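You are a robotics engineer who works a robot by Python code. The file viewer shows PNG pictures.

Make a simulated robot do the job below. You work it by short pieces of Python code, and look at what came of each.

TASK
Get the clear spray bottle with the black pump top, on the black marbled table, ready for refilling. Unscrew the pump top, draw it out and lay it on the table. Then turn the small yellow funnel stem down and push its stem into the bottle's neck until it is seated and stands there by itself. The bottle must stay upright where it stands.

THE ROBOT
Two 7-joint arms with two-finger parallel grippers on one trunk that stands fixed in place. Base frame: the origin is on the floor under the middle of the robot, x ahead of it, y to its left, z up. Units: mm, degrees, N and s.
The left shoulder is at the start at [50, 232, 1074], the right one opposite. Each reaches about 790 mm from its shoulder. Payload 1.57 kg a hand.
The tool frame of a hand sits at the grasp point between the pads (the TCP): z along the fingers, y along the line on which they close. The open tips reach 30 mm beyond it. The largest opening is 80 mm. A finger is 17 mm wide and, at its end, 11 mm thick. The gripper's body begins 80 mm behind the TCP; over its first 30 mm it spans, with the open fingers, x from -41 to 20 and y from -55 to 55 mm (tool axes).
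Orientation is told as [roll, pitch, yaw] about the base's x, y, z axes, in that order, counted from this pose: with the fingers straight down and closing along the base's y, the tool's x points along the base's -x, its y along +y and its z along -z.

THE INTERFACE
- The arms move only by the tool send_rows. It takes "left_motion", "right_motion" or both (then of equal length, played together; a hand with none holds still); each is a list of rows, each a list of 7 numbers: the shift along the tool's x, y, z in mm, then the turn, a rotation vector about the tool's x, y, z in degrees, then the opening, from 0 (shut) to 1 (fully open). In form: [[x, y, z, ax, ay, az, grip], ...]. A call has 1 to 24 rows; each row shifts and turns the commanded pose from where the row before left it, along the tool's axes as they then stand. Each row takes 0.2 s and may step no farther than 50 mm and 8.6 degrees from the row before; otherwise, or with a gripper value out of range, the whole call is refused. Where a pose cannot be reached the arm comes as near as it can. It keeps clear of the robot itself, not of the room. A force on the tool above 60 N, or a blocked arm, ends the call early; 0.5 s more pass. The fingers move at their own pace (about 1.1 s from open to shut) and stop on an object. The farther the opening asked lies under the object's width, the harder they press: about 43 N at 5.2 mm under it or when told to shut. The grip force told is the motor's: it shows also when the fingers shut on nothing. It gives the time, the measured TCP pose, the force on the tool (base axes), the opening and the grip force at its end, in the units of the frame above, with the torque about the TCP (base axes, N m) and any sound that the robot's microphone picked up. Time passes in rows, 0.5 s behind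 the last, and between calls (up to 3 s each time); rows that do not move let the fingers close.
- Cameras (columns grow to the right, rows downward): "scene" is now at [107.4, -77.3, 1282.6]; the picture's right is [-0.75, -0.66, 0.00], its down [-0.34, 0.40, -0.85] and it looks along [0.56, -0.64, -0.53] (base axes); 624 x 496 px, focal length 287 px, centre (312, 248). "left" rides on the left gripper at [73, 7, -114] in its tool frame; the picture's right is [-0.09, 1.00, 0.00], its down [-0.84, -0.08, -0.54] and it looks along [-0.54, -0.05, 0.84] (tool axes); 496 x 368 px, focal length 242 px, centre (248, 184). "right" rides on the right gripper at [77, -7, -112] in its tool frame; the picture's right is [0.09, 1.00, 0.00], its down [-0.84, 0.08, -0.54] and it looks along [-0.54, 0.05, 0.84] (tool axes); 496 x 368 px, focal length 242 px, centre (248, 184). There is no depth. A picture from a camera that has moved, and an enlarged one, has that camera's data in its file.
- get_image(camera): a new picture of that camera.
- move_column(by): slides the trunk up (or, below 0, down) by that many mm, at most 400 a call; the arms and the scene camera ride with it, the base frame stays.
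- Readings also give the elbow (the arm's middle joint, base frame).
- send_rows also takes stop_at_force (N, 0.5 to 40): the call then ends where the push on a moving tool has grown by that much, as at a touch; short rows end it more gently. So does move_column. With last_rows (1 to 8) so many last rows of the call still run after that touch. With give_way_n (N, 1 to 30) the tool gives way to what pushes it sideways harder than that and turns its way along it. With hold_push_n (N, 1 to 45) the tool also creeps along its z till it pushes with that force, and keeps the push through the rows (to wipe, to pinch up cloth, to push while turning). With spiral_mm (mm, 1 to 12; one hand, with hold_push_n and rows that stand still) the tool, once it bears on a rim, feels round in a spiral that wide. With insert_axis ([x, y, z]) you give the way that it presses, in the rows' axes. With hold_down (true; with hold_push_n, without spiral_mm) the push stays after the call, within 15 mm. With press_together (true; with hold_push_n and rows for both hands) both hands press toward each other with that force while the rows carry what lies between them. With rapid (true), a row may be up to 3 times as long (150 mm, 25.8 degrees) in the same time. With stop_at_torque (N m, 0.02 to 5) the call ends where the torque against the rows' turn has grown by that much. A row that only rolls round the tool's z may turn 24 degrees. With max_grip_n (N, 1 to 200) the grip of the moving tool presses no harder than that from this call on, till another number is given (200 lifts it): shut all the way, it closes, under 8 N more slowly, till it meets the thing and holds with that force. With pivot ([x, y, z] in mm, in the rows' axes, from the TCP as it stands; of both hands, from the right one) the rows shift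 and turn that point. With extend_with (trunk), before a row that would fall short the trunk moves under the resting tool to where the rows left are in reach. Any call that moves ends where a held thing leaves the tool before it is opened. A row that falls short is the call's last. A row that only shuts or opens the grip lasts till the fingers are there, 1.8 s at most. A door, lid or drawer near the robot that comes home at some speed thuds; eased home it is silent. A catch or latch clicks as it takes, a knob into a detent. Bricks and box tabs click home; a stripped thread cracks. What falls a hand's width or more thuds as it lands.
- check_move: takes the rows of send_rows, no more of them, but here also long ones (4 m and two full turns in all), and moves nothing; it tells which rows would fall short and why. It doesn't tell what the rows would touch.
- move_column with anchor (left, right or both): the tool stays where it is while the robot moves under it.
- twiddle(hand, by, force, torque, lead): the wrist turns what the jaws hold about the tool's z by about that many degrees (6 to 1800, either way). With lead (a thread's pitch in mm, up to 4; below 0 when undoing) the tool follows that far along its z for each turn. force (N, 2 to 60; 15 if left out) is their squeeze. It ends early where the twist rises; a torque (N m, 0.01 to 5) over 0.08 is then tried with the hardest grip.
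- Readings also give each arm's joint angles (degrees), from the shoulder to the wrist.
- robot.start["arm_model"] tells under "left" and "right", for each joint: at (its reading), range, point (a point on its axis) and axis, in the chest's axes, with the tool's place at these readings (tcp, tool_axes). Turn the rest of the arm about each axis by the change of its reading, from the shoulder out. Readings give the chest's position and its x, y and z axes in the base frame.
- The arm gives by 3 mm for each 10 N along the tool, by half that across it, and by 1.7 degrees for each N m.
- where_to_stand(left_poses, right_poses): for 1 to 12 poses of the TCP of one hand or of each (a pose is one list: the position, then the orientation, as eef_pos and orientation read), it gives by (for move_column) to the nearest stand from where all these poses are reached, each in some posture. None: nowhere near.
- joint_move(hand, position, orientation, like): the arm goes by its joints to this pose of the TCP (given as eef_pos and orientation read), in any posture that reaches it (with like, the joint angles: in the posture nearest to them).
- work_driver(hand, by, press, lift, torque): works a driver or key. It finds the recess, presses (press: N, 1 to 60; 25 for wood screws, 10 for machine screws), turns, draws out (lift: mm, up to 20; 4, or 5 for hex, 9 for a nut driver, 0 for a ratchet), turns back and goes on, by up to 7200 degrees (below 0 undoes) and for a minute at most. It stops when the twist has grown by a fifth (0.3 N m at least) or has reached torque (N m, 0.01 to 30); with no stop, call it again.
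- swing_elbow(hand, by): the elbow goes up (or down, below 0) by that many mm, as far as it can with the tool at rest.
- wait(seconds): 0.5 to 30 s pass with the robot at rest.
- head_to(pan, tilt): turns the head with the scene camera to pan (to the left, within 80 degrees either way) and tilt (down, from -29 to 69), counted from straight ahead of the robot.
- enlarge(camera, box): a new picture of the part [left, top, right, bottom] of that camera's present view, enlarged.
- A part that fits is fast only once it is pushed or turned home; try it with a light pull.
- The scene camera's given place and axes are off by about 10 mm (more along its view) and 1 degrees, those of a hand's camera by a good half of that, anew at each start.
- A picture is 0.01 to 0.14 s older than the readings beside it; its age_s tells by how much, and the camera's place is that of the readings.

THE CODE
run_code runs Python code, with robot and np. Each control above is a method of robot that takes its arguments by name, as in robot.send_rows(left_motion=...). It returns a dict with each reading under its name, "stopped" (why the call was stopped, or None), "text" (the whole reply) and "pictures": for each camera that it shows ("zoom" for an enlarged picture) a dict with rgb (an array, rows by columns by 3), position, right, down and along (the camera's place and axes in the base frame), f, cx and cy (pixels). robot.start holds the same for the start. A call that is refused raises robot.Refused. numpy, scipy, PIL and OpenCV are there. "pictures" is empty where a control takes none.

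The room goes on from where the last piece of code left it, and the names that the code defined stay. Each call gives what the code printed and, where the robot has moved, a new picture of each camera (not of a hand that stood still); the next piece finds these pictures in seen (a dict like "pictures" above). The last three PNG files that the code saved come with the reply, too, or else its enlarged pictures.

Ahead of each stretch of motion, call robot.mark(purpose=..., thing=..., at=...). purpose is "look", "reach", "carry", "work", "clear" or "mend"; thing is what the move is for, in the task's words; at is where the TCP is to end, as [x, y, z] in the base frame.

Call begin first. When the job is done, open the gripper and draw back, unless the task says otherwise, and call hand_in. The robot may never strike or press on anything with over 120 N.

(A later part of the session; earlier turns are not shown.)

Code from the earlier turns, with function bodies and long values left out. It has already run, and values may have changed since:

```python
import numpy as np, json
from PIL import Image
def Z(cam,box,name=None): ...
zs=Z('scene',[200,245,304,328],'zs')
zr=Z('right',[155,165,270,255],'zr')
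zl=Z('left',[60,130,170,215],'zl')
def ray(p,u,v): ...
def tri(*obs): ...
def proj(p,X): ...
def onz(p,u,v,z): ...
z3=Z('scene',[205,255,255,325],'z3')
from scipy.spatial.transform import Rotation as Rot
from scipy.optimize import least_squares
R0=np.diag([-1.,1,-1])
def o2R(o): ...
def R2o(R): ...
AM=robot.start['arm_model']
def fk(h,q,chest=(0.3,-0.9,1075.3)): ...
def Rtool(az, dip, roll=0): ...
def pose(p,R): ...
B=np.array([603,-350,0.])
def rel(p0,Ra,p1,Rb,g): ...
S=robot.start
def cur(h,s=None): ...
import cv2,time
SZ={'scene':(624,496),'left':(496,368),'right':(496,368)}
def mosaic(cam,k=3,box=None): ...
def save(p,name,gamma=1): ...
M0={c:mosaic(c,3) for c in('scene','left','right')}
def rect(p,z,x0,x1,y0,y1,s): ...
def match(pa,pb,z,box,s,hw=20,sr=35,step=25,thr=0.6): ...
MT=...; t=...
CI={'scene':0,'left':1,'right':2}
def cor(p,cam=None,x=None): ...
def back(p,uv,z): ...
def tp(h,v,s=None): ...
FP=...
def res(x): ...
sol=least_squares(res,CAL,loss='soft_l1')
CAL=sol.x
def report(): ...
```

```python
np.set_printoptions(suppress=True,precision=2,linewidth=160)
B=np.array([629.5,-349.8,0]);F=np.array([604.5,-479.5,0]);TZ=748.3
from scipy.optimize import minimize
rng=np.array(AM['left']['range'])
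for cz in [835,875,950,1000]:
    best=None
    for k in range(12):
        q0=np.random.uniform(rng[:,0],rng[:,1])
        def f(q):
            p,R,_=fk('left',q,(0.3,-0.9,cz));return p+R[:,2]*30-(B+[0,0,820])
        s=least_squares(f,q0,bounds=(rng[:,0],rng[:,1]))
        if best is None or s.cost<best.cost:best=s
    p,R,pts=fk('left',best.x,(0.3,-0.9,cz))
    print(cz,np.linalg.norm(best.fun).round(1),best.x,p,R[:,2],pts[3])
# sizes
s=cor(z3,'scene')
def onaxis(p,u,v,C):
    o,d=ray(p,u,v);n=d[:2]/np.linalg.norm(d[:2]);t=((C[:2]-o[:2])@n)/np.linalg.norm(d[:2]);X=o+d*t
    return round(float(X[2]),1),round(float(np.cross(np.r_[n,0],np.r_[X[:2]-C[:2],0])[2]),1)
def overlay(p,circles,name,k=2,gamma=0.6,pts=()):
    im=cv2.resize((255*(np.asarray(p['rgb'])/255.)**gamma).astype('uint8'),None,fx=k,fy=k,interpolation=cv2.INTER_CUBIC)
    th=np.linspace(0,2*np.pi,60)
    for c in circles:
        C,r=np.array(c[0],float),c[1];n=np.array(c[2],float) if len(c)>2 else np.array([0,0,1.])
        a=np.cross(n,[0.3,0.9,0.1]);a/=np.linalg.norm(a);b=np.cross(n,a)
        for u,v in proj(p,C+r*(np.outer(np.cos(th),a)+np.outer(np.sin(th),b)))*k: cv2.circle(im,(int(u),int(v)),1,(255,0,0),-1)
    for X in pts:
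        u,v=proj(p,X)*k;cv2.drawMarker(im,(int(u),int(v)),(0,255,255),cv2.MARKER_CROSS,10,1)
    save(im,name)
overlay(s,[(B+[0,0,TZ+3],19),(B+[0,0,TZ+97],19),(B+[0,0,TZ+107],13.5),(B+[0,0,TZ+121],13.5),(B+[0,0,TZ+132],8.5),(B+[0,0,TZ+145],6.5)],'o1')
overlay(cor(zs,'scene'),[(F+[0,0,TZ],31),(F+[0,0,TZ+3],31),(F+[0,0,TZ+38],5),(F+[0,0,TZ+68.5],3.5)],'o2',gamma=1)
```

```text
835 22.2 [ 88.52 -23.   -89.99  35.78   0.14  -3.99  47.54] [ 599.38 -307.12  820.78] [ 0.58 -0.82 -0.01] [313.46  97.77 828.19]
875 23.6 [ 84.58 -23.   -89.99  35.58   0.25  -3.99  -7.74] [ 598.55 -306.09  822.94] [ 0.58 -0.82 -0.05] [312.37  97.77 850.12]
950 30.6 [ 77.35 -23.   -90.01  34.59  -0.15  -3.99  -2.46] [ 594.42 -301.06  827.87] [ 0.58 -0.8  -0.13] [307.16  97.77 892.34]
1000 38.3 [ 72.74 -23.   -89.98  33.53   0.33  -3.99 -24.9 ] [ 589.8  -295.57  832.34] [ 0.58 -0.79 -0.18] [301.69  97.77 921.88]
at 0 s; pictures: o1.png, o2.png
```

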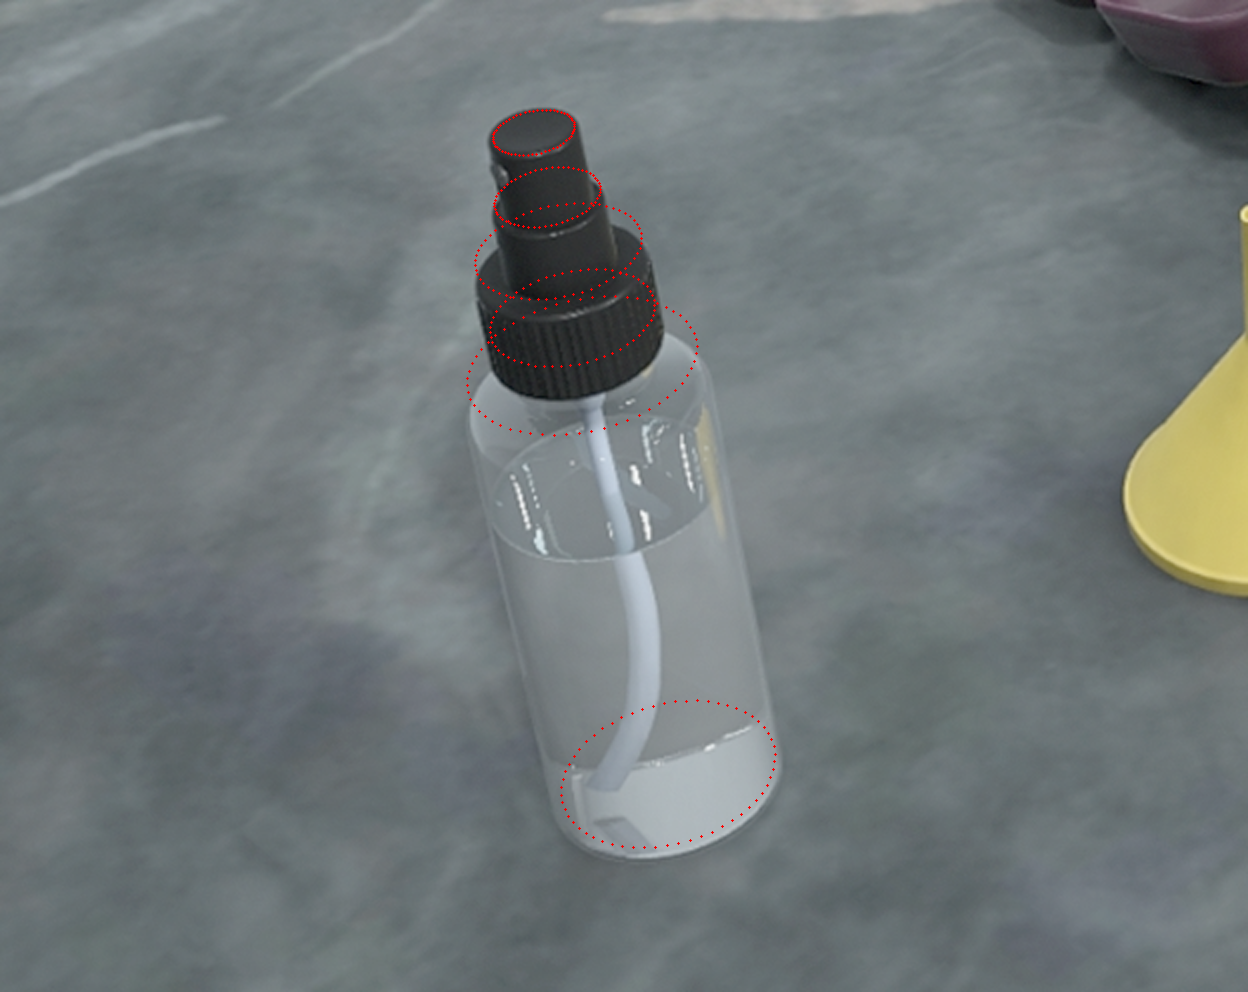

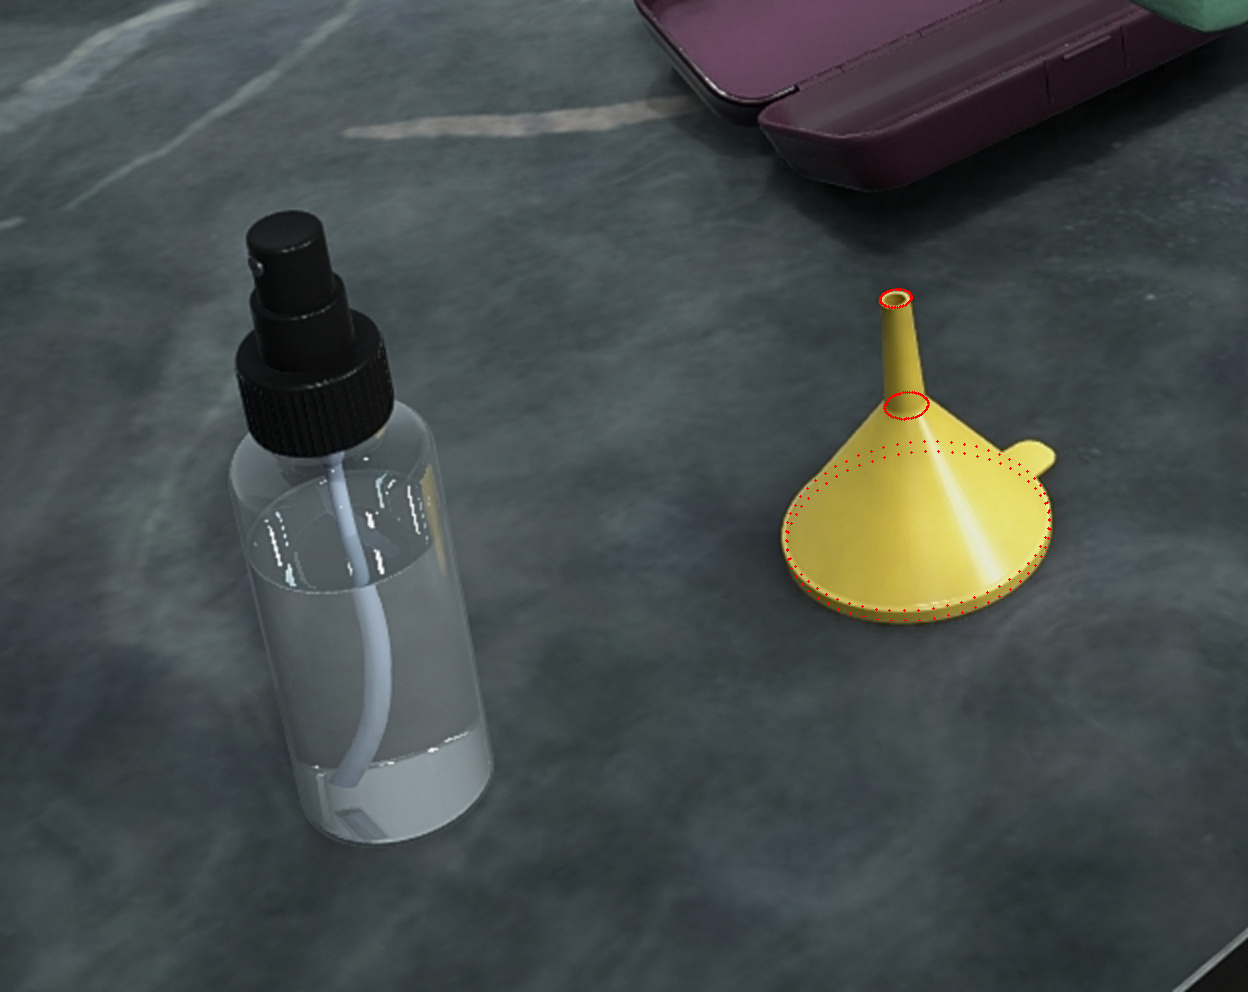

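```python
def ik(h,p,R,q0,cz=1075.3,w=0.02,qp=None):
    rg=np.array(AM[h]['range']);qp=np.array(q0 if qp is None else qp,float)
    def f(q):
        a,Ra,_=fk(h,q,(0.3,-0.9,cz))
        return np.r_[a-p,3*Rot.from_matrix(Ra@R.T).as_rotvec(degrees=True),w*(q-qp)]
    s=least_squares(f,np.clip(q0,rg[:,0]+1.1,rg[:,1]-1.1),bounds=(rg[:,0]+1,rg[:,1]-1))
    return s.x,round(float(np.linalg.norm(s.fun[:6])),1)
GO=22.
def cap_pose(az,z=109.5,dip=70,C=None):
    C=B if C is None else C
    R=Rtool(az,dip,180);return np.array([C[0],C[1],TZ+z])-R[:,2]*GO,R
for qq in ([75,25,-60,45,150,-70,0],[70,20,-20,45,160,-70,0],[85,30,-85,45,-90,-70,0],[85,30,85,45,90,-70,0],[75,25,45,45,130,-70,0]):
    q=np.array(qq,float);print(qq)
    for az in [-71.5,-41.5,-11.5,18.5,48.5]:
        p,R=cap_pose(az);q,e=ik('right',p,R,q);print(' ',az,q,e,fk('right',q)[2][3])
print(robot.where_to_stand(right_poses=[pose(*cap_pose(az)) for az in [-71.5,-41.5,-11.5,18.5,48.5]])['by'])
print(robot.where_to_stand(right_poses=[pose(*cap_pose(az,dip=65)) for az in [-71.5,-41.5,-11.5,18.5,48.5]])['by'])
sc=cor(M0['scene'])
print([onz(sc,u,v,TZ) for u,v in[(600,1235),(1200,720),(420,1185),(220,870),(790,775),(825,788),(900,750),(765,745)]])
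```

```text
[75, 25, -60, 45, 150, -70, 0]
  -71.5 [  96.85   23.77 -109.61   41.82   86.68  -83.18   89.86] 0.0 [ 326.22 -334.53 1101.69]
  -41.5 [  99.03   34.91 -108.56   59.16   84.71  -74.13   67.49] 0.0 [ 300.51 -386.04 1108.61]
  -11.5 [  98.14   42.26 -105.2    64.48   88.18  -67.23   35.31] 0.0 [ 279.62 -416.82 1102.8 ]
  18.5 [ 94.55  44.59 -98.89  59.24  97.28 -66.82  -4.62] 0.0 [ 273.41 -425.72 1089.94]
  48.5 [ 90.83  39.16 -92.07  42.03 106.2  -75.61 -47.56] 0.0 [ 291.25 -403.5  1078.08]
[70, 20, -20, 45, 160, -70, 0]
  -71.5 [ 88.98  24.82 -86.93  41.83  67.43 -90.47  88.18] 0.0 [ 325.94 -338.56 1071.45]
  -41.5 [ 88.22  36.06 -86.24  59.17  69.25 -83.04  65.39] 0.0 [ 300.03 -390.26 1068.86]
  -11.5 [ 86.74  42.93 -83.78  64.49  75.09 -75.82  33.98] 0.0 [ 279.21 -419.05 1064.42]
  18.5 [ 84.69  44.48 -79.32  59.24  84.71 -74.06  -4.49] 0.0 [ 273.54 -425.38 1058.27]
  48.5 [ 84.49  38.59 -74.87  42.03  92.87 -80.67 -46.7 ] 0.0 [ 291.89 -401.65 1057.23]
[85, 30, -85, 45, -90, -70, 0]
  -71.5 [  69.49    2.77    4.82   41.85  -22.42 -102.15   60.42] 0.0 [ 332.72 -248.92  990.91]
  -41.5 [  60.78    6.46    2.89   59.17  -10.85 -103.25   30.49] 0.0 [ 315.35 -267.14  949.92]
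  -11.5 [  57.72   11.4     3.26   64.49    3.13 -102.82    1.93] 0.0 [ 304.86 -292.33  938.13]
  18.5 [  59.76   16.06    3.62   59.24   16.13 -102.6   -27.54] 0.0 [ 304.56 -315.7   950.2 ]
  48.5 [  68.22   19.16    1.78   42.03   24.19 -101.92  -59.58] 0.0 [ 315.86 -330.26  990.69]
[85, 30, 85, 45, 90, -70, 0]
  -71.5 [  69.52    6.75   -5.79   41.85  -10.95 -103.34   64.45] 0.0 [ 331.47 -265.63  991.53]
  -41.5 [  60.99   12.02   -7.17   59.17    0.45 -103.77   36.37] 0.0 [ 312.29 -291.89  952.7 ]
  -11.5 [  57.9    17.36   -6.47   64.49   14.04 -101.9     8.16] 0.0 [ 299.54 -318.75  942.39]
  18.5 [  59.88   21.39   -6.     59.24   26.67 -100.6   -22.31] 0.0 [ 298.14 -338.45  954.51]
  48.5 [  68.42   22.76   -7.87   42.03   34.35 -100.1   -56.27] 0.0 [ 311.11 -344.43  993.45]
[75, 25, 45, 45, 130, -70, 0]
  -71.5 [  74.42   18.05  -40.11   41.85   24.97 -101.78   77.33] 0.0 [ 327.97 -312.03 1013.73]
  -41.5 [ 68.03  27.26 -40.01  59.17  33.88 -98.67  53.07] 0.0 [ 304.28 -356.48  989.37]
  -11.5 [ 65.27  33.52 -38.5   64.49  44.58 -93.02  24.  ] 0.0 [ 286.1  -385.28  983.93]
  18.5 [ 66.2   35.59 -36.85  59.24  55.34 -90.24 -10.4 ] 0.0 [ 282.27 -394.66  990.49]
  48.5 [ 72.78  32.12 -37.05  42.03  62.15 -92.29 -49.27] 0.0 [ 299.38 -379.42 1014.8 ]
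None
0.0
[array([ 459.2, -153.3,  748.3]), array([ 465.7, -960.6,  748.3]), array([575.9, -95.3, 748.3]), array([1050.3, -102.5,  748.3]), array([ 756.3, -561.3,  748.3]), array([ 707.8, -568.8,  748.3]), array([ 698.5, -677.4,  748.3]), array([ 827.3, -584.5,  748.3])]
at 0 s; pictures: scene
```

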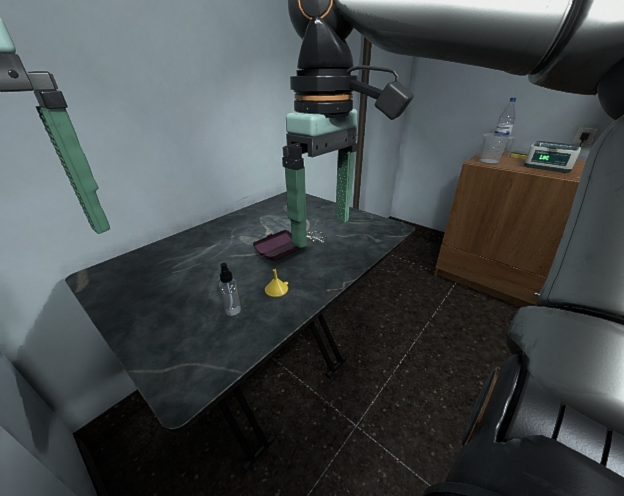

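```python
p,R=cap_pose(-71.5,110,65);pp=p-R[:,2]*105
q0=np.array(S['right_joint angles'])
for qq in([75,25,-40,55,30,-100,75],[85,35,-65,55,50,-90,80]):
    q1,e=ik('right',pp,R,np.array(qq,float));print(q1,e,pp,R2o(R))
    for t in np.linspace(0,1,7):
        a,Ra,pts=fk('right',q0+(q1-q0)*t);print(a,Ra[:,2],pts[3],pts[5])
print(robot.check_move(right_motion=[rel(*cur('right'),pp,R,1)])['text'])
```

```text
[  83.67   17.31  -49.59   50.29   31.09 -114.     84.  ] 0.0 [ 612.47 -298.9   973.4 ] [  0.  -25.  -71.5]
[ 329.12 -342.45 1118.97] [ 0.  0. -1.] [  69.37 -449.06 1275.53] [ 329.03 -342.49 1328.97]
[ 342.52 -466.08 1102.33] [ 0.19  0.08 -0.98] [  41.88 -504.03 1191.96] [ 302.21 -482.64 1307.76]
[ 362.48 -539.66 1026.92] [ 0.24  0.15 -0.96] [  60.25 -527.05 1099.29] [ 311.49 -570.2  1228.33]
[ 413.06 -540.64  937.76] [ 0.19  0.19 -0.96] [ 120.77 -515.3  1025.52] [ 374.16 -580.74 1140.2 ]
[ 486.14 -481.5   884.88] [ 0.08  0.14 -0.99] [ 204.78 -470.29  991.83] [ 469.16 -511.45 1092.04]
[ 559.4 -393.3  895.1] [ 0.03 -0.06 -1.  ] [ 285.12 -397.6  1005.3 ] [ 552.46 -379.68 1104.54]
[ 612.47 -298.9   973.4 ] [ 0.13 -0.4  -0.91] [ 335.68 -306.11 1056.66] [ 584.32 -214.69 1163.7 ]
[  90.47   21.19  -68.2    50.29   49.66 -108.98   90.34] 0.0 [ 612.47 -298.9   973.4 ] [  0.  -25.  -71.5]
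[ 329.12 -342.45 1118.97] [ 0.  0. -1.] [  69.37 -449.06 1275.53] [ 329.03 -342.49 1328.97]
[ 339.05 -461.17 1096.28] [ 0.17  0.12 -0.98] [  39.22 -503.13 1193.81] [ 303.35 -487.11 1301.59]
[ 359.64 -524.49 1016.09] [ 0.21  0.23 -0.95] [  56.91 -526.77 1103.46] [ 315.65 -572.42 1215.76]
[ 411.91 -514.77  927.55] [ 0.14  0.29 -0.95] [ 118.22 -517.25 1033.74] [ 382.17 -575.45 1126.38]
[ 483.96 -452.06  878.46] [ 0.03  0.23 -0.97] [ 203.03 -475.97 1006.19] [ 477.26 -499.29 1082.97]
[ 555.58 -372.74  891.42] [-0.   -0.02 -1.  ] [ 282.91 -408.19 1026.95] [ 555.85 -368.15 1101.37]
[ 612.47 -298.9   973.4 ] [ 0.13 -0.4  -0.91] [ 331.54 -322.15 1085.01] [ 584.31 -214.68 1163.7 ]
right hand would fall short: row 1 (row 1: joint 1, 2 at its end (1 is at the shoulder); short by 51.0 mm and 12.0 degrees; another posture of the arm reaches the last pose; with extend_with the robot looks for a place from which the rows are in reach)
at 0 s; pictures: scene
```

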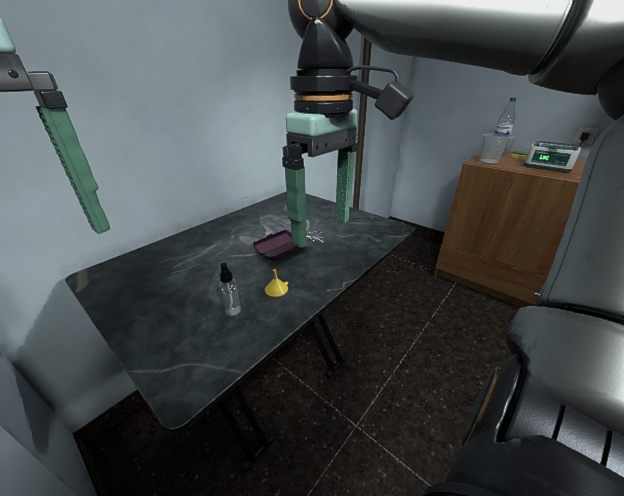

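```python
def show(r,h='right'):
    global S
    S=r
    print('t',r['t'],'stop',r['stopped'],'pos',r[h+'_eef_pos'],'ori',r[h+'_orientation'],'F',r[h+'_ft_force'],'T',r[h+'_torque'],'gap',r[h+'_finger_gap'],r[h+'_finger_force'],'q',r[h+'_joint angles'],'chest',r['chest position'][2])
    ex={k:v for k,v in r.items() if k not in robot.start}
    if ex: print(ex)
    return r
L=lambda a:[float(v) for v in a]
pp=p-R[:,2]*115
q1,e=ik('right',pp,R,np.array([97,25,-85,52,66,-102,95.]));print(q1,e)
robot.mark(purpose='reach',thing='black pump top',at=L(p))
r=show(robot.joint_move(hand='right',position=L(pp),orientation=L(R2o(R)),like=L(q1)))
print(r['text'])
```

```text
[  98.52   22.19  -85.54   50.08   65.75 -104.04   94.23] 0.0
t 4.6 stop None pos [611.4, -295.1, 981.9] ori [0.2, -24.8, -71.4] F [-0.3, 0.2, 0.0] T [-0.01, -0.01, 0.04] gap 79.9 0.1 q [97.5, 22.5, -83.1, 50.4, 63.8, -104.7, 93.7] chest 1076.0
t: 4.6
left_eef_pos: [404.5, -73.7, 1184.7]
left_orientation: [-0.1, 0.0, 0.1]
left_ft_force: [-0.5, -0.2, -1.3]
left_torque: [0.0, 0.01, 0.02]
left_finger_gap: 79.9
left_finger_force: 0.1
left_joint angles: [133.2, -16.4, -93.5, 33.1, -52.0, 114.8, -123.0]
left_elbow: [253.1, 128.9, 1264.1]
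right_eef_pos: [611.4, -295.1, 981.9]
right_orientation: [0.2, -24.8, -71.4]
right_ft_force: [-0.3, 0.2, 0.0]
right_torque: [-0.01, -0.01, 0.04]
right_finger_gap: 79.9
right_finger_force: 0.1
right_joint angles: [97.5, 22.5, -83.1, 50.4, 63.8, -104.7, 93.7]
right_elbow: [326.8, -325.3, 1115.4]
trunk travel left (down, up): [-243.0, 200.0]
chest position: [0.6, 0.3, 1076.0]
chest axes: [[1.0, 0.0, 0.0], [0.0, 1.0, -0.0001], [0.0, 0.0001, 1.0]]
head pan, tilt: [-49.0, 31.7]
at 5 s; pictures: scene, right
```

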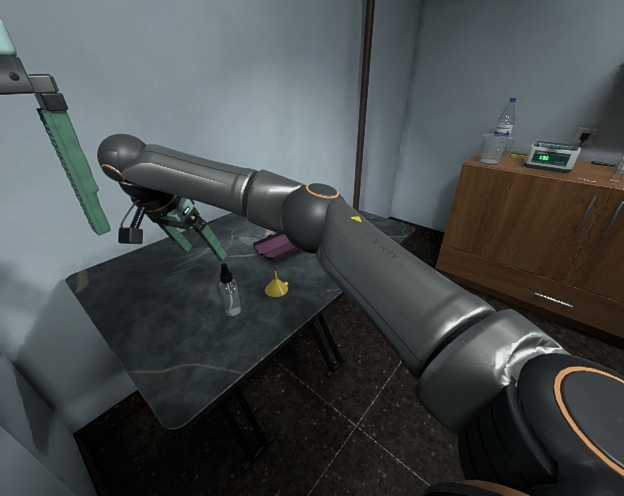

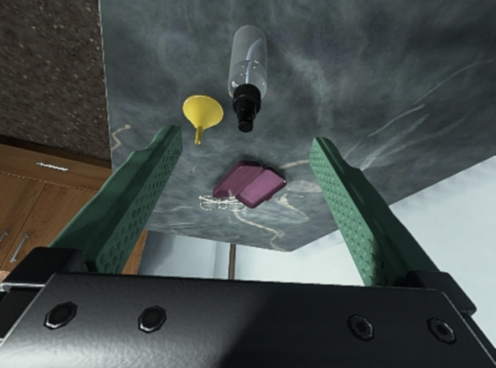

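```python
M1=mosaic('right',3,[0,0,496,270])
for a in('scene','left','right'):
    t=match(cor(M0[a]),cor(M1),TZ,(420,1050,-900,-150),1.2,sr=14,step=20,thr=0.55);print(a,len(t));MT.append((M0[a],M1,'t',t))
f=match(cor(M0['scene']),cor(M1),0,(-100,750,-1500,0),2.5,sr=20,step=30);print(len(f));MT.append((M0['scene'],M1,'f',f))
sol=least_squares(res,CAL,loss='soft_l1');CAL=sol.x
print(CAL.round(2),np.median(abs(sol.fun)))
report()
def Z(cam,box,name=None,gamma=0.7):
    p=dict(robot.enlarge(camera=cam,box=[int(b) for b in box])['pictures']['zoom']);p['cam']=cam
    if name: save(p,name,gamma)
    return p
z4=Z('right',[205,75,290,138]);z5=Z('right',[160,18,340,150])
def bcirc(C,dz=0,tz=None):
    tz=TZ if tz is None else tz
    return [(C+[0,0,tz+3],20.3),(C+[0,0,tz+86],20.3),(C+[0,0,tz+100.5+dz],14.2),(C+[0,0,tz+117+dz],14.2),(C+[0,0,tz+130+dz],9),(C+[0,0,tz+145+dz],6.8)]
overlay(cor(z4),bcirc(B),'o1');overlay(cor(z5),bcirc(B)+[(F+[0,0,TZ],31.7),(F+[0,0,TZ+68.5],3.5)],'o2')
```

```text
scene 195
left 127
right 92
13
[ -8.01   9.99   3.72   0.23  -0.11   0.7    7.84   1.69   1.86  -0.41  -0.51   0.03   0.08  11.5    8.63  -0.52   0.06   0.55 748.94] 0.31517821601229085
tip (array([ 604.2, -478.9,  817.7]), [0.1, 0.3, 0.3])
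fbase (array([ 604.8, -479.7,  749.3]), [0.7, 0.3, 0.4])
pump top (array([ 629.7, -349.4,  894. ]), [0.3, 0.3])
bottle base (array([ 627.6, -348.6,  750.9]), [1.4, 1.4])
at 5 s; pictures: o1.png, o2.png
```

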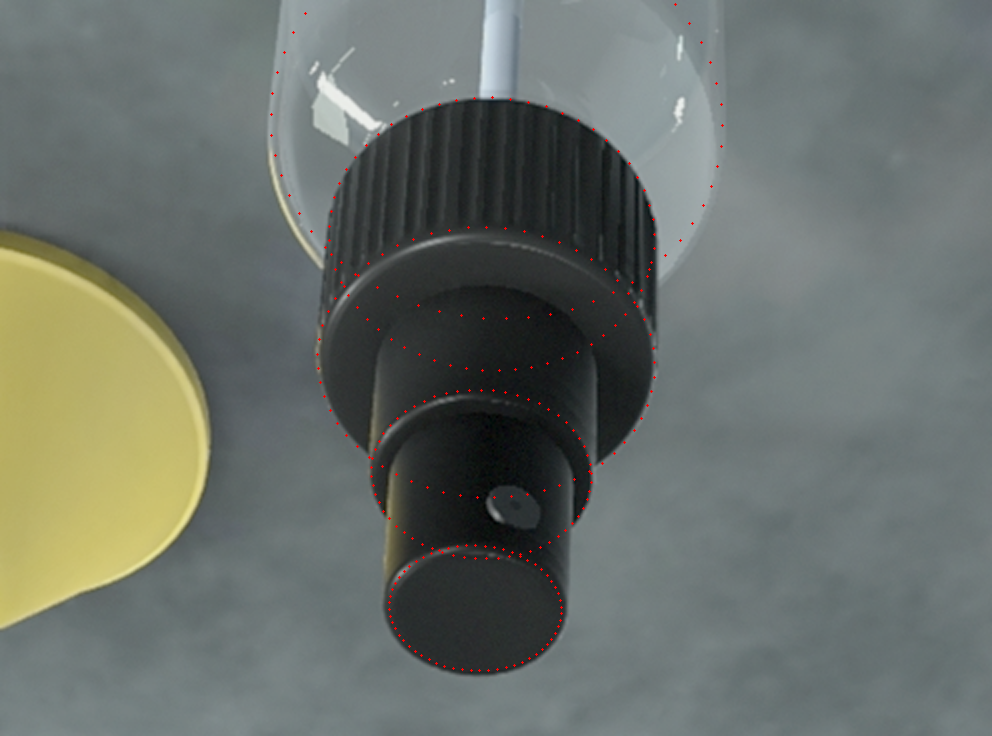

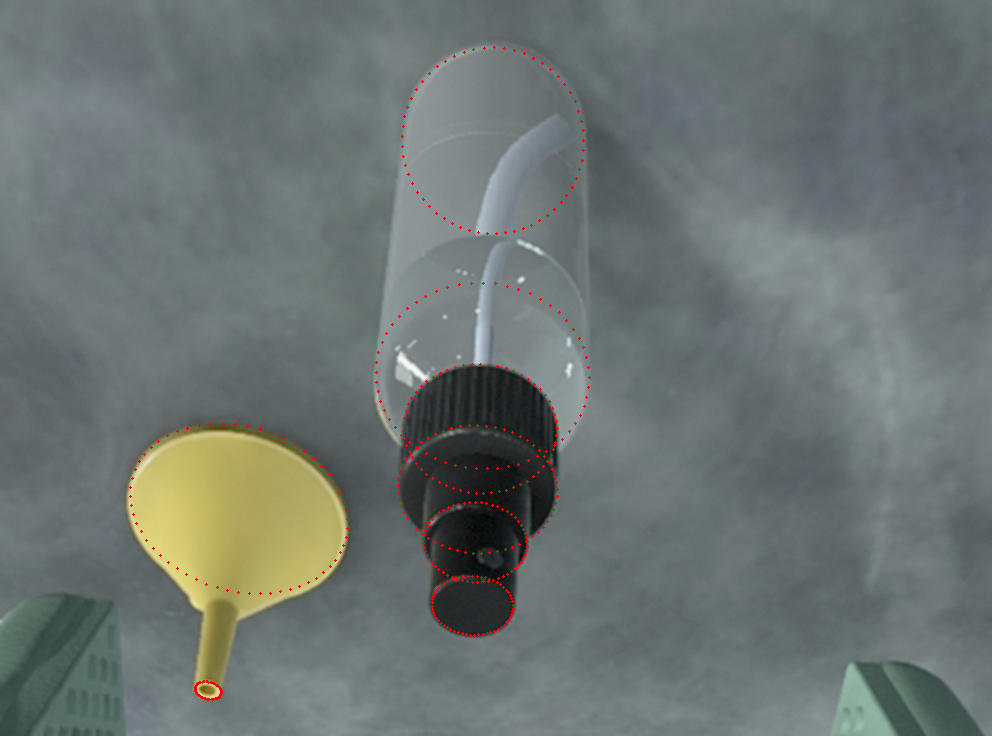

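```python
B=np.array([629.5,-349.7,0]);B0=B.copy()
def ease(n):
    t=np.arange(1,n+1)/n;return 0.35*t+0.65*(t*t*(3-2*t))
def rows_from(p0,Ra,poses):
    rows=[]
    for p1,Rb,g in poses:
        rows.append(rel(p0,Ra,p1,Rb,float(np.clip(g,0,1))));p0,Ra=np.array(p1,float),Rb
    return rows
def line(p0,Ra,p1,Rb,n,g0,g1=None):
    g1=g0 if g1 is None else g1
    rv=Rot.from_matrix(Ra.T@Rb).as_rotvec()
    return [(p0+(np.array(p1)-p0)*s,Ra@Rot.from_rotvec(rv*s).as_matrix(),g0+(g1-g0)*s) for s in ease(n)]
p,R=cap_pose(-71.5,110,65)
rows=rows_from(*cur('right'),line(*cur('right'),p,R,8,1,42/80))
r=show(robot.send_rows(right_motion=rows));print(p,R2o(R))
z4=Z('right',[160,60,340,200]);overlay(cor(z4),bcirc(B),'o1',pts=[tp('right',[0,0,22]),tp('right',[8.5,21,30]),tp('right',[8.5,-21,30])])
z5=Z('scene',[180,240,284,323]);overlay(cor(z5),bcirc(B),'o2')
```

```text
t 6.8 stop None pos [627.2, -341.7, 877.4] ori [-0.2, -25.5, -71.8] F [0.1, 0.7, 0.6] T [0.0, 0.02, 0.01] gap 41.2 0.0 q [86.7, 25.2, -83.6, 46.2, 59.0, -92.6, 91.6] chest 1076.0
{"right joints allow a turn about the tool's z of": [80.0, -260.0]}
[ 626.55 -340.88  878.24] [  0.  -25.  -71.5]
at 7 s; pictures: scene, right, o1.png, o2.png
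```

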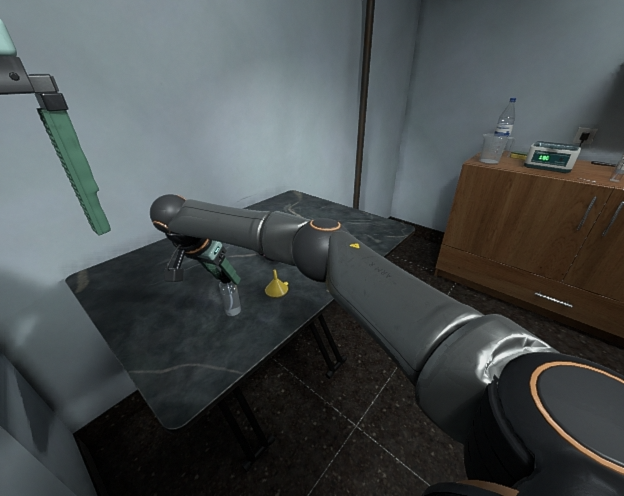

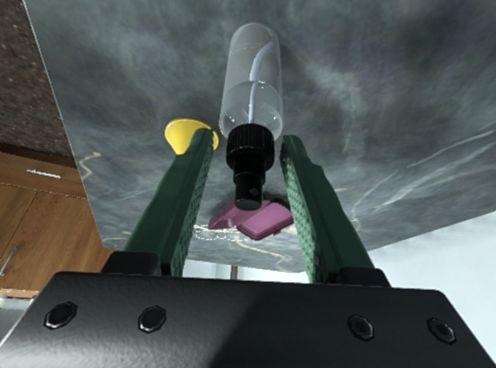

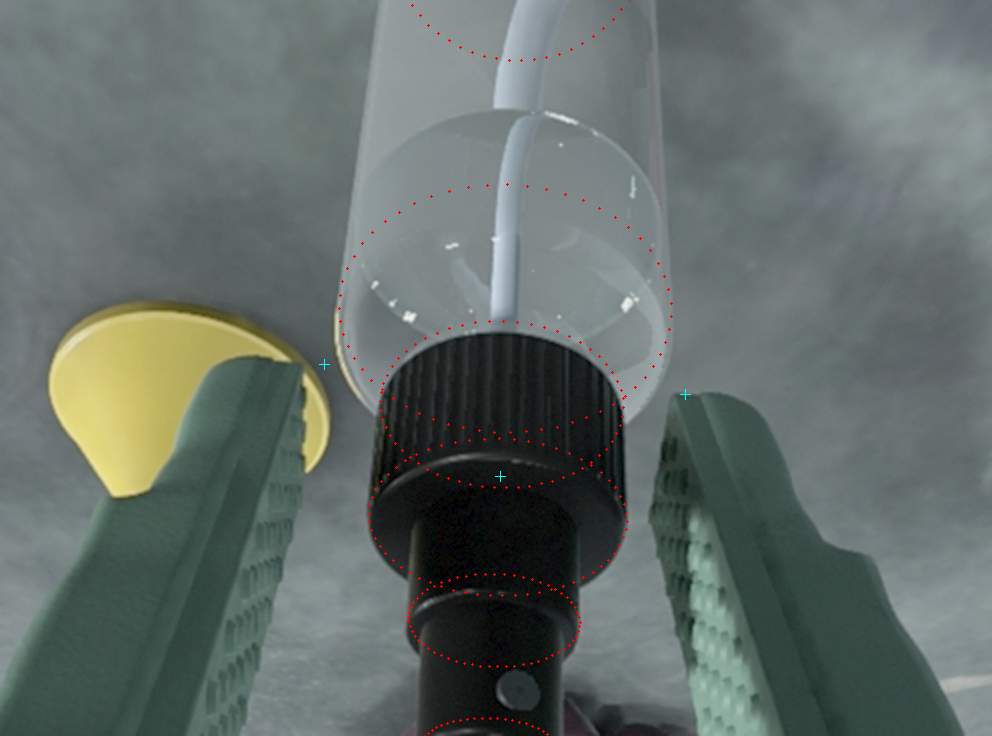

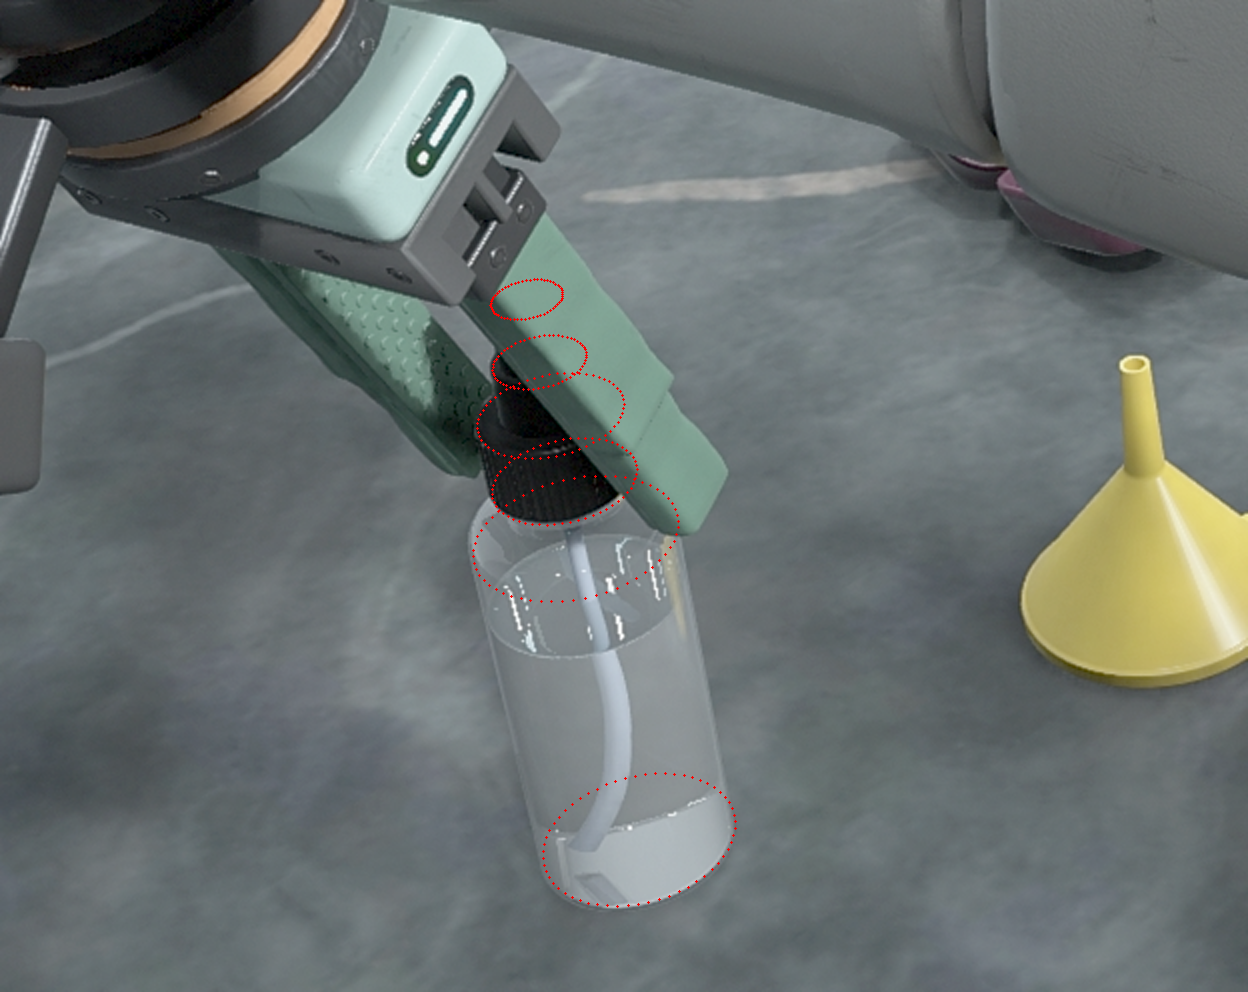

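```python
for p_,X,uv in FP: print(proj(cor(p_),X).round(),uv)
def intool(p,h,s=None):
    t,R=cur(h,s);return R.T@(p['position']-t),R.T@np.c_[p['right'],p['down'],p['along']]
print(intool(M0['right'],'right',robot.start));print(intool(z4,'right'));print(intool(cor(z4),'right'))
M2=mosaic('right',3);S2=S
save(M2,'m2',0.6)
```

```text
[531. 444.] (531, 446)
[902. 410.] (909, 412)
[539. 377.] (544, 378)
[931. 407.] (943, 412)
[1036.  668.] (1034, 668)
[1007.  658.] (1006, 660)
[295. 702.] (294, 702)
(array([  76.7 ,   -5.5 , -112.43]), array([[ 0.09, -0.84, -0.54],
       [ 1.  ,  0.08,  0.05],
       [ 0.  , -0.54,  0.84]]))
(array([  76.9 ,   -9.82, -111.98]), array([[ 0.1 , -0.84, -0.54],
       [ 1.  ,  0.08,  0.05],
       [-0.  , -0.54,  0.84]]))
(array([  62.62,   -8.38, -110.94]), array([[ 0.09, -0.83, -0.55],
       [ 1.  ,  0.07,  0.05],
       [-0.01, -0.55,  0.84]]))
at 7 s; pictures: m2.png
```

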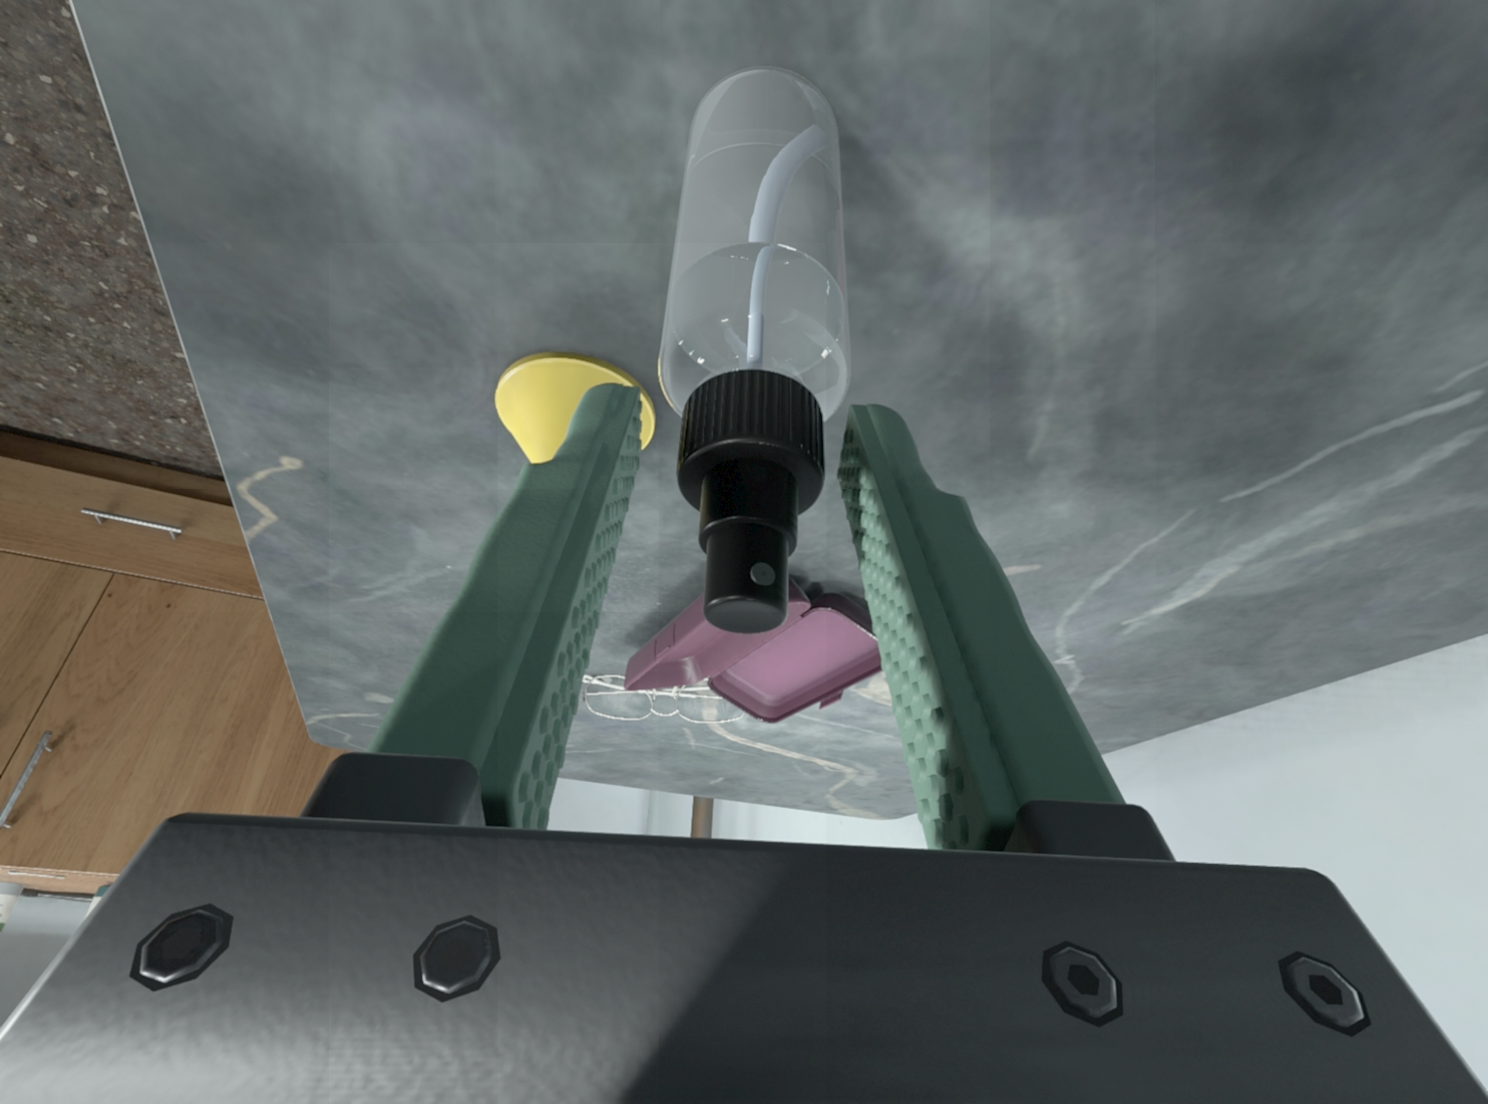

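```python
S1={'right_eef_pos':[611.4,-295.1,981.9],'right_orientation':[0.2,-24.8,-71.4],'right_joint angles':[97.5,22.5,-83.1,50.4,63.8,-104.7,93.7],'chest position':[0.6,0.3,1076.0]}
for m,s in[(M0['right'],robot.start),(M1,S1),(M2,S2)]:
    a,Ra,_=fk('right',s['right_joint angles'],s['chest position']);t,R_=cur('right',s)
    print('cam in tool',intool(m,'right',s)[0],'cam in fk',Ra.T@(m['position']-a),'fk-read',a-t,Rot.from_matrix(R_.T@Ra).as_rotvec(degrees=True),Rot.from_matrix(intool(m,'right',s)[1]).as_euler('xyz',degrees=True))
for i in range(3):
    g=robot.get_image(camera='right');print(g['pictures']['right']['position'],g['text'][:200])
print(seen['right']['position'],z4['position'],M2['position'],S2['pictures'].keys())
for k in S2['pictures']: print(k,S2['pictures'][k]['position'])
print(intool(S2['pictures']['right'],'right',S2)[0] if 'right' in S2['pictures'] else None)
```

```text
cam in tool [  76.7    -5.5  -112.43] cam in fk [  77.57   -4.96 -110.65] fk-read [ 0.72 -0.55  1.67] [-0.02  0.08  0.03] [-32.81  -0.01  84.73]
cam in tool [  78.21   -8.   -112.18] cam in fk [  78.72   -8.08 -111.34] fk-read [-0.02 -0.13  0.98] [ 0.05 -0.    0.03] [-32.84  -0.01  84.7 ]
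cam in tool [  76.9    -9.82 -111.98] cam in fk [  78.11   -8.52 -111.34] fk-read [-0.82 -0.98  0.89] [-0.07  0.11 -0.06] [-32.73   0.13  84.55]
[ 581.5 -232.9  945.4] taken
[ 581.5 -232.9  945.4] taken
[ 581.5 -232.9  945.4] taken
[ 581.5 -232.9  945.4] [ 581.5 -232.9  945.4] [ 581.5 -232.9  945.4] dict_keys([])
None
at 7 s; pictures: none, as the robot has not moved
```

```python
HE={}
for h,m,uv in[('right',M0['right'],(744,395.5)),('left',M0['left'],(720,429))]:
    _,Rc=intool(cor(m),h,robot.start)
    dep=149.1 if h=='right' else 149.1*400.4/379.5
    HE[h]=(np.array([8.5,0,30])-Rc@np.array([(uv[0]-m['cx'])/m['f'],(uv[1]-m['cy'])/m['f'],1])*dep,Rc)
    print(h,HE[h][0])
TZ=float(CAL[18])
REF=[cor(M0['scene']),cor(M1),cor(M0['right']),cor(M0['left'])]
def adj(p,x):
    q=dict(p);R=np.c_[p['right'],p['down'],p['along']]@Rot.from_rotvec(x[3:],degrees=True).as_matrix()
    q['position']=p['position']+x[:3];q['right'],q['down'],q['along']=R.T;return q
def locate(m):
    c=cor(m);X=[];U=[]
    for a in REF:
        t=match(a,c,TZ,(420,950,-750,-120),1.0,sr=12,step=20,thr=0.55)
        if len(t):X.append(back(a,t[:,:2],TZ));U.append(t[:,2:])
    X=np.vstack(X);U=np.vstack(U)
    s=least_squares(lambda x:np.r_[(proj(adj(c,x),X)-U).ravel()*750/c['f'],x/np.array([1.5]*3+[.2]*3)],np.zeros(6),loss='soft_l1')
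    print('locate',len(X),s.x,np.median(abs(s.fun)).round(2));return adj(c,s.x)
def toolfrom(c,h='right'):
    R=np.c_[c['right'],c['down'],c['along']]@HE[h][1].T;return c['position']-R@HE[h][0],R
def same(z,c):
    q=dict(z)
    for k in('position','right','down','along'):q[k]=c[k]
    return q
c2=locate(M2);t,Rt=toolfrom(c2);print(t,R2o(Rt),t+Rt[:,2]*22)
print('top',tri((c2,745.5,611),(cor(zs,'scene'),142,115),(cor(zr,'right'),318.5,322)))
overlay(same(z4,c2),bcirc(B),'o1',pts=[t+Rt@v for v in([0,0,22],[8.5,21.7,30],[8.5,-21.7,30])])
print(Rt.T@(B+[0,0,TZ+110]-t))
```

```text
right [  63.34   -5.49 -112.21]
left [  71.45   12.38 -116.17]
locate 392 [ 0.63  1.42 -0.48 -0.06 -0.24 -0.08] 0.29
[ 625.36 -342.31  876.05] [ -0.37 -25.48 -71.67] [ 628.21 -351.34  856.19]
top (array([ 630.1, -349.5,  893.4]), [0.5, 0.5, 0.1])
[-0.15  1.72 19.01]
at 7 s; pictures: o1.png
```

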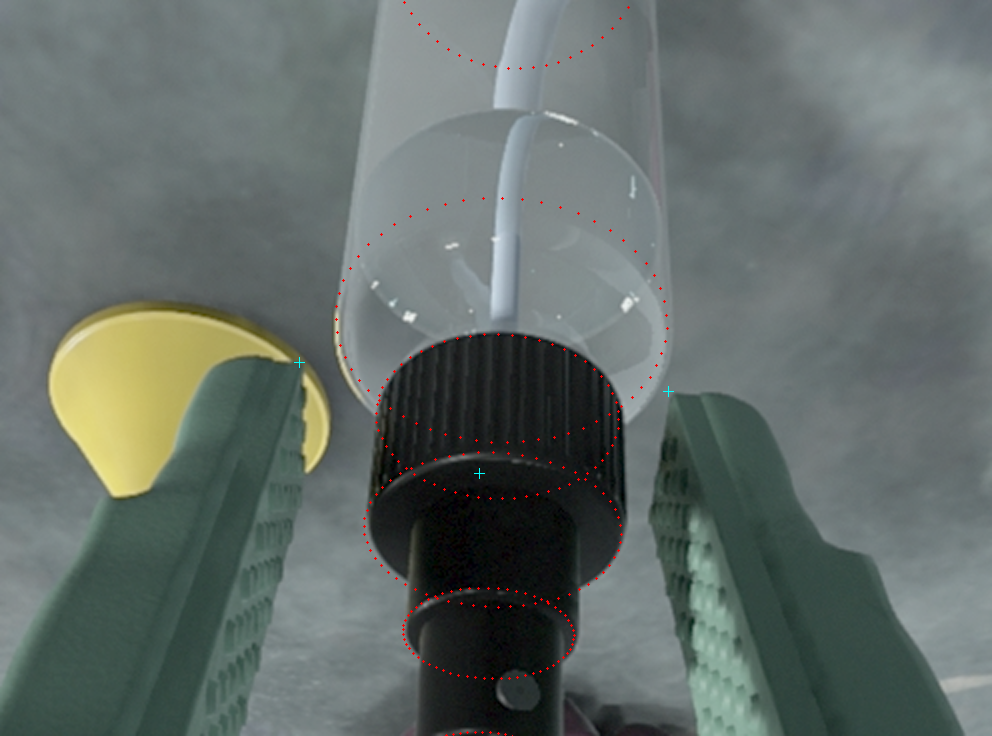

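```python
B=np.array([629.8,-349.6,0]);B0=B.copy()
r=show(robot.send_rows(right_motion=[[-0.2,2.0,-2.5,0,0,0,36/80],[0,0,0,0,0,0,31/80],[0,0,0,0,0,0,0],[0,0,0,0,0,0,0]]))
z4=Z('right',[130,15,370,220],'o1',0.6)
```

```text
t 8.0 stop None pos [628.1, -340.6, 880.0] ori [-0.2, -25.5, -71.8] F [0.2, -0.1, -0.2] T [0.01, 0.0, 0.03] gap 27.2 43.4 q [87.0, 24.5, -83.5, 45.3, 59.0, -92.8, 91.2] chest 1076.0
{'left_mean force': [-0.03, -0.08, -0.25], 'right_mean force': [-0.02, -0.19, -0.19], "right joints allow a turn about the tool's z of": [80.0, -260.0]}
at 8 s; pictures: scene, right, o1.png
```

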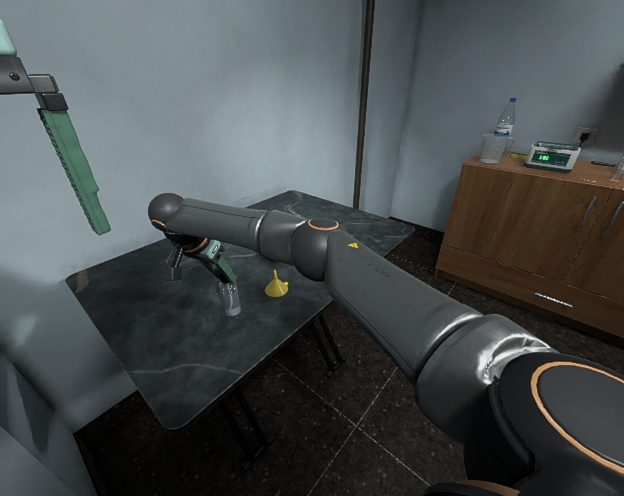

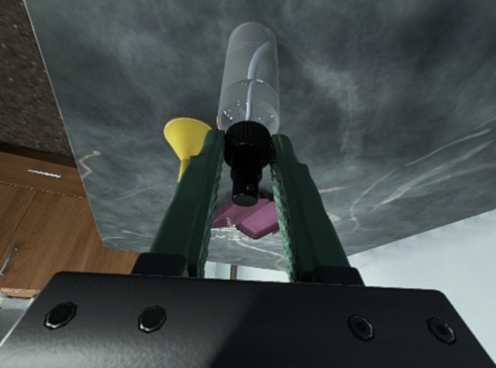

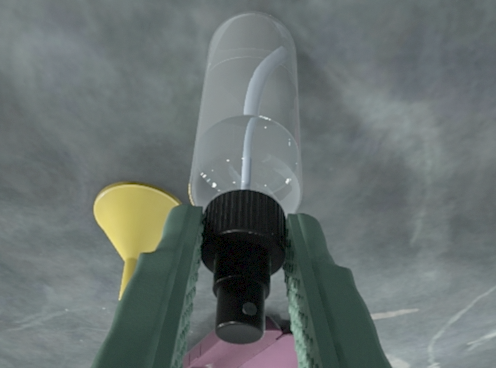

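```python
def show(r,h='right'):
    global S
    S=r;t,R=cur(h,r);Fm=np.array(r.get(h+'_mean force',r[h+'_ft_force']));T=np.array(r[h+'_torque'])
    Tg=T-np.cross(R[:,2]*0.022,Fm)
    print('t',r['t'],'stop',r['stopped'],'grasp',(t+R[:,2]*22).round(1),'ori',r[h+'_orientation'],'F',Fm,'Tg',Tg,'gap',r[h+'_finger_gap'],r[h+'_finger_force'],'q',np.round(r[h+'_joint angles']).astype(int),'cz',r['chest position'][2])
    ex={k:v for k,v in r.items() if k not in robot.start and 'mean force' not in k and 'allow' not in k}
    if ex: print(ex)
    return r
show(S);SG=S
robot.mark(purpose='work',thing='unscrew the pump top',at=L(cap_pose(48.5,110,65)[0]))
Z0=[0,0,0,0,0,0,0]
r=show(robot.send_rows(right_motion=[[0.33,0,1.35,0,0,0,0]]*3+[Z0]*2))
z4=Z('right',[130,15,370,220],'o1',0.6)
```

```text
t 8.0 stop None grasp [ 631.  -349.6  860.1] ori [-0.2, -25.5, -71.8] F [-0.02 -0.19 -0.19] Tg [ 0.01 -0.    0.03] gap 27.2 43.4 q [ 87  24 -84  45  59 -93  91] cz 1076.0
t 9.1 stop None grasp [ 630.9 -349.5  860. ] ori [0.0, -25.4, -71.8] F [-0.47 -0.61  7.16] Tg [0.08 0.07 0.01] gap 27.2 43.1 q [ 87  24 -84  45  59 -93  91] cz 1075.0
at 9 s; pictures: scene, o1.png
```

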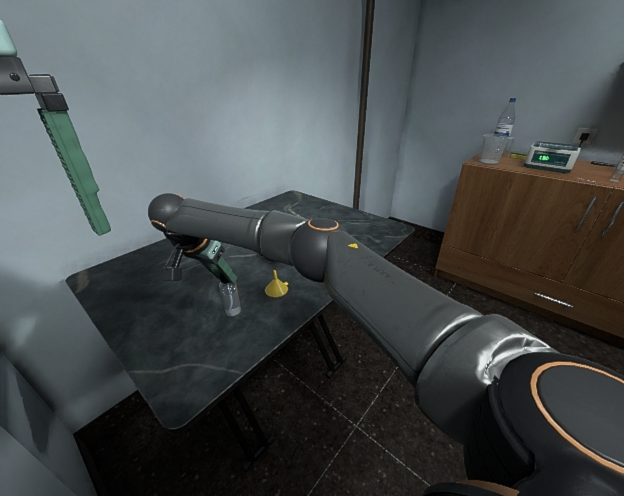

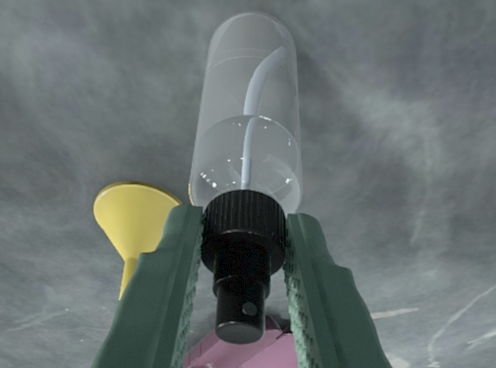

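```python
def cop(r=None,h='right'):
    r=r or S;t,R=cur(h,r);Fm=np.array(r.get(h+'_mean force',r[h+'_ft_force']));Tg=np.array(r[h+'_torque'])-np.cross(R[:,2]*0.022,Fm)
    c=np.array([(-0.11*Fm[0]-Tg[1]),(Tg[0]-0.11*Fm[1])])/max(Fm[2],1)*1000
    print('  cop',c.round(1));return c
r=show(robot.send_rows(right_motion=[[0.1,0,2,0,0,0,0]]*3+[Z0]*2));cop()
z4=Z('right',[130,15,370,220],'o1',0.6)
```

```text
t 10.2 stop None grasp [ 631.4 -349.7  860. ] ori [-0.2, -25.3, -71.7] F [-3.45  0.69 14.85] Tg [ 0.19  0.18 -0.  ] gap 27.2 43.0 q [ 87  24 -83  44  59 -92  91] cz 1075.7
  cop [13.2  7.6]
at 10 s; pictures: scene, o1.png
```

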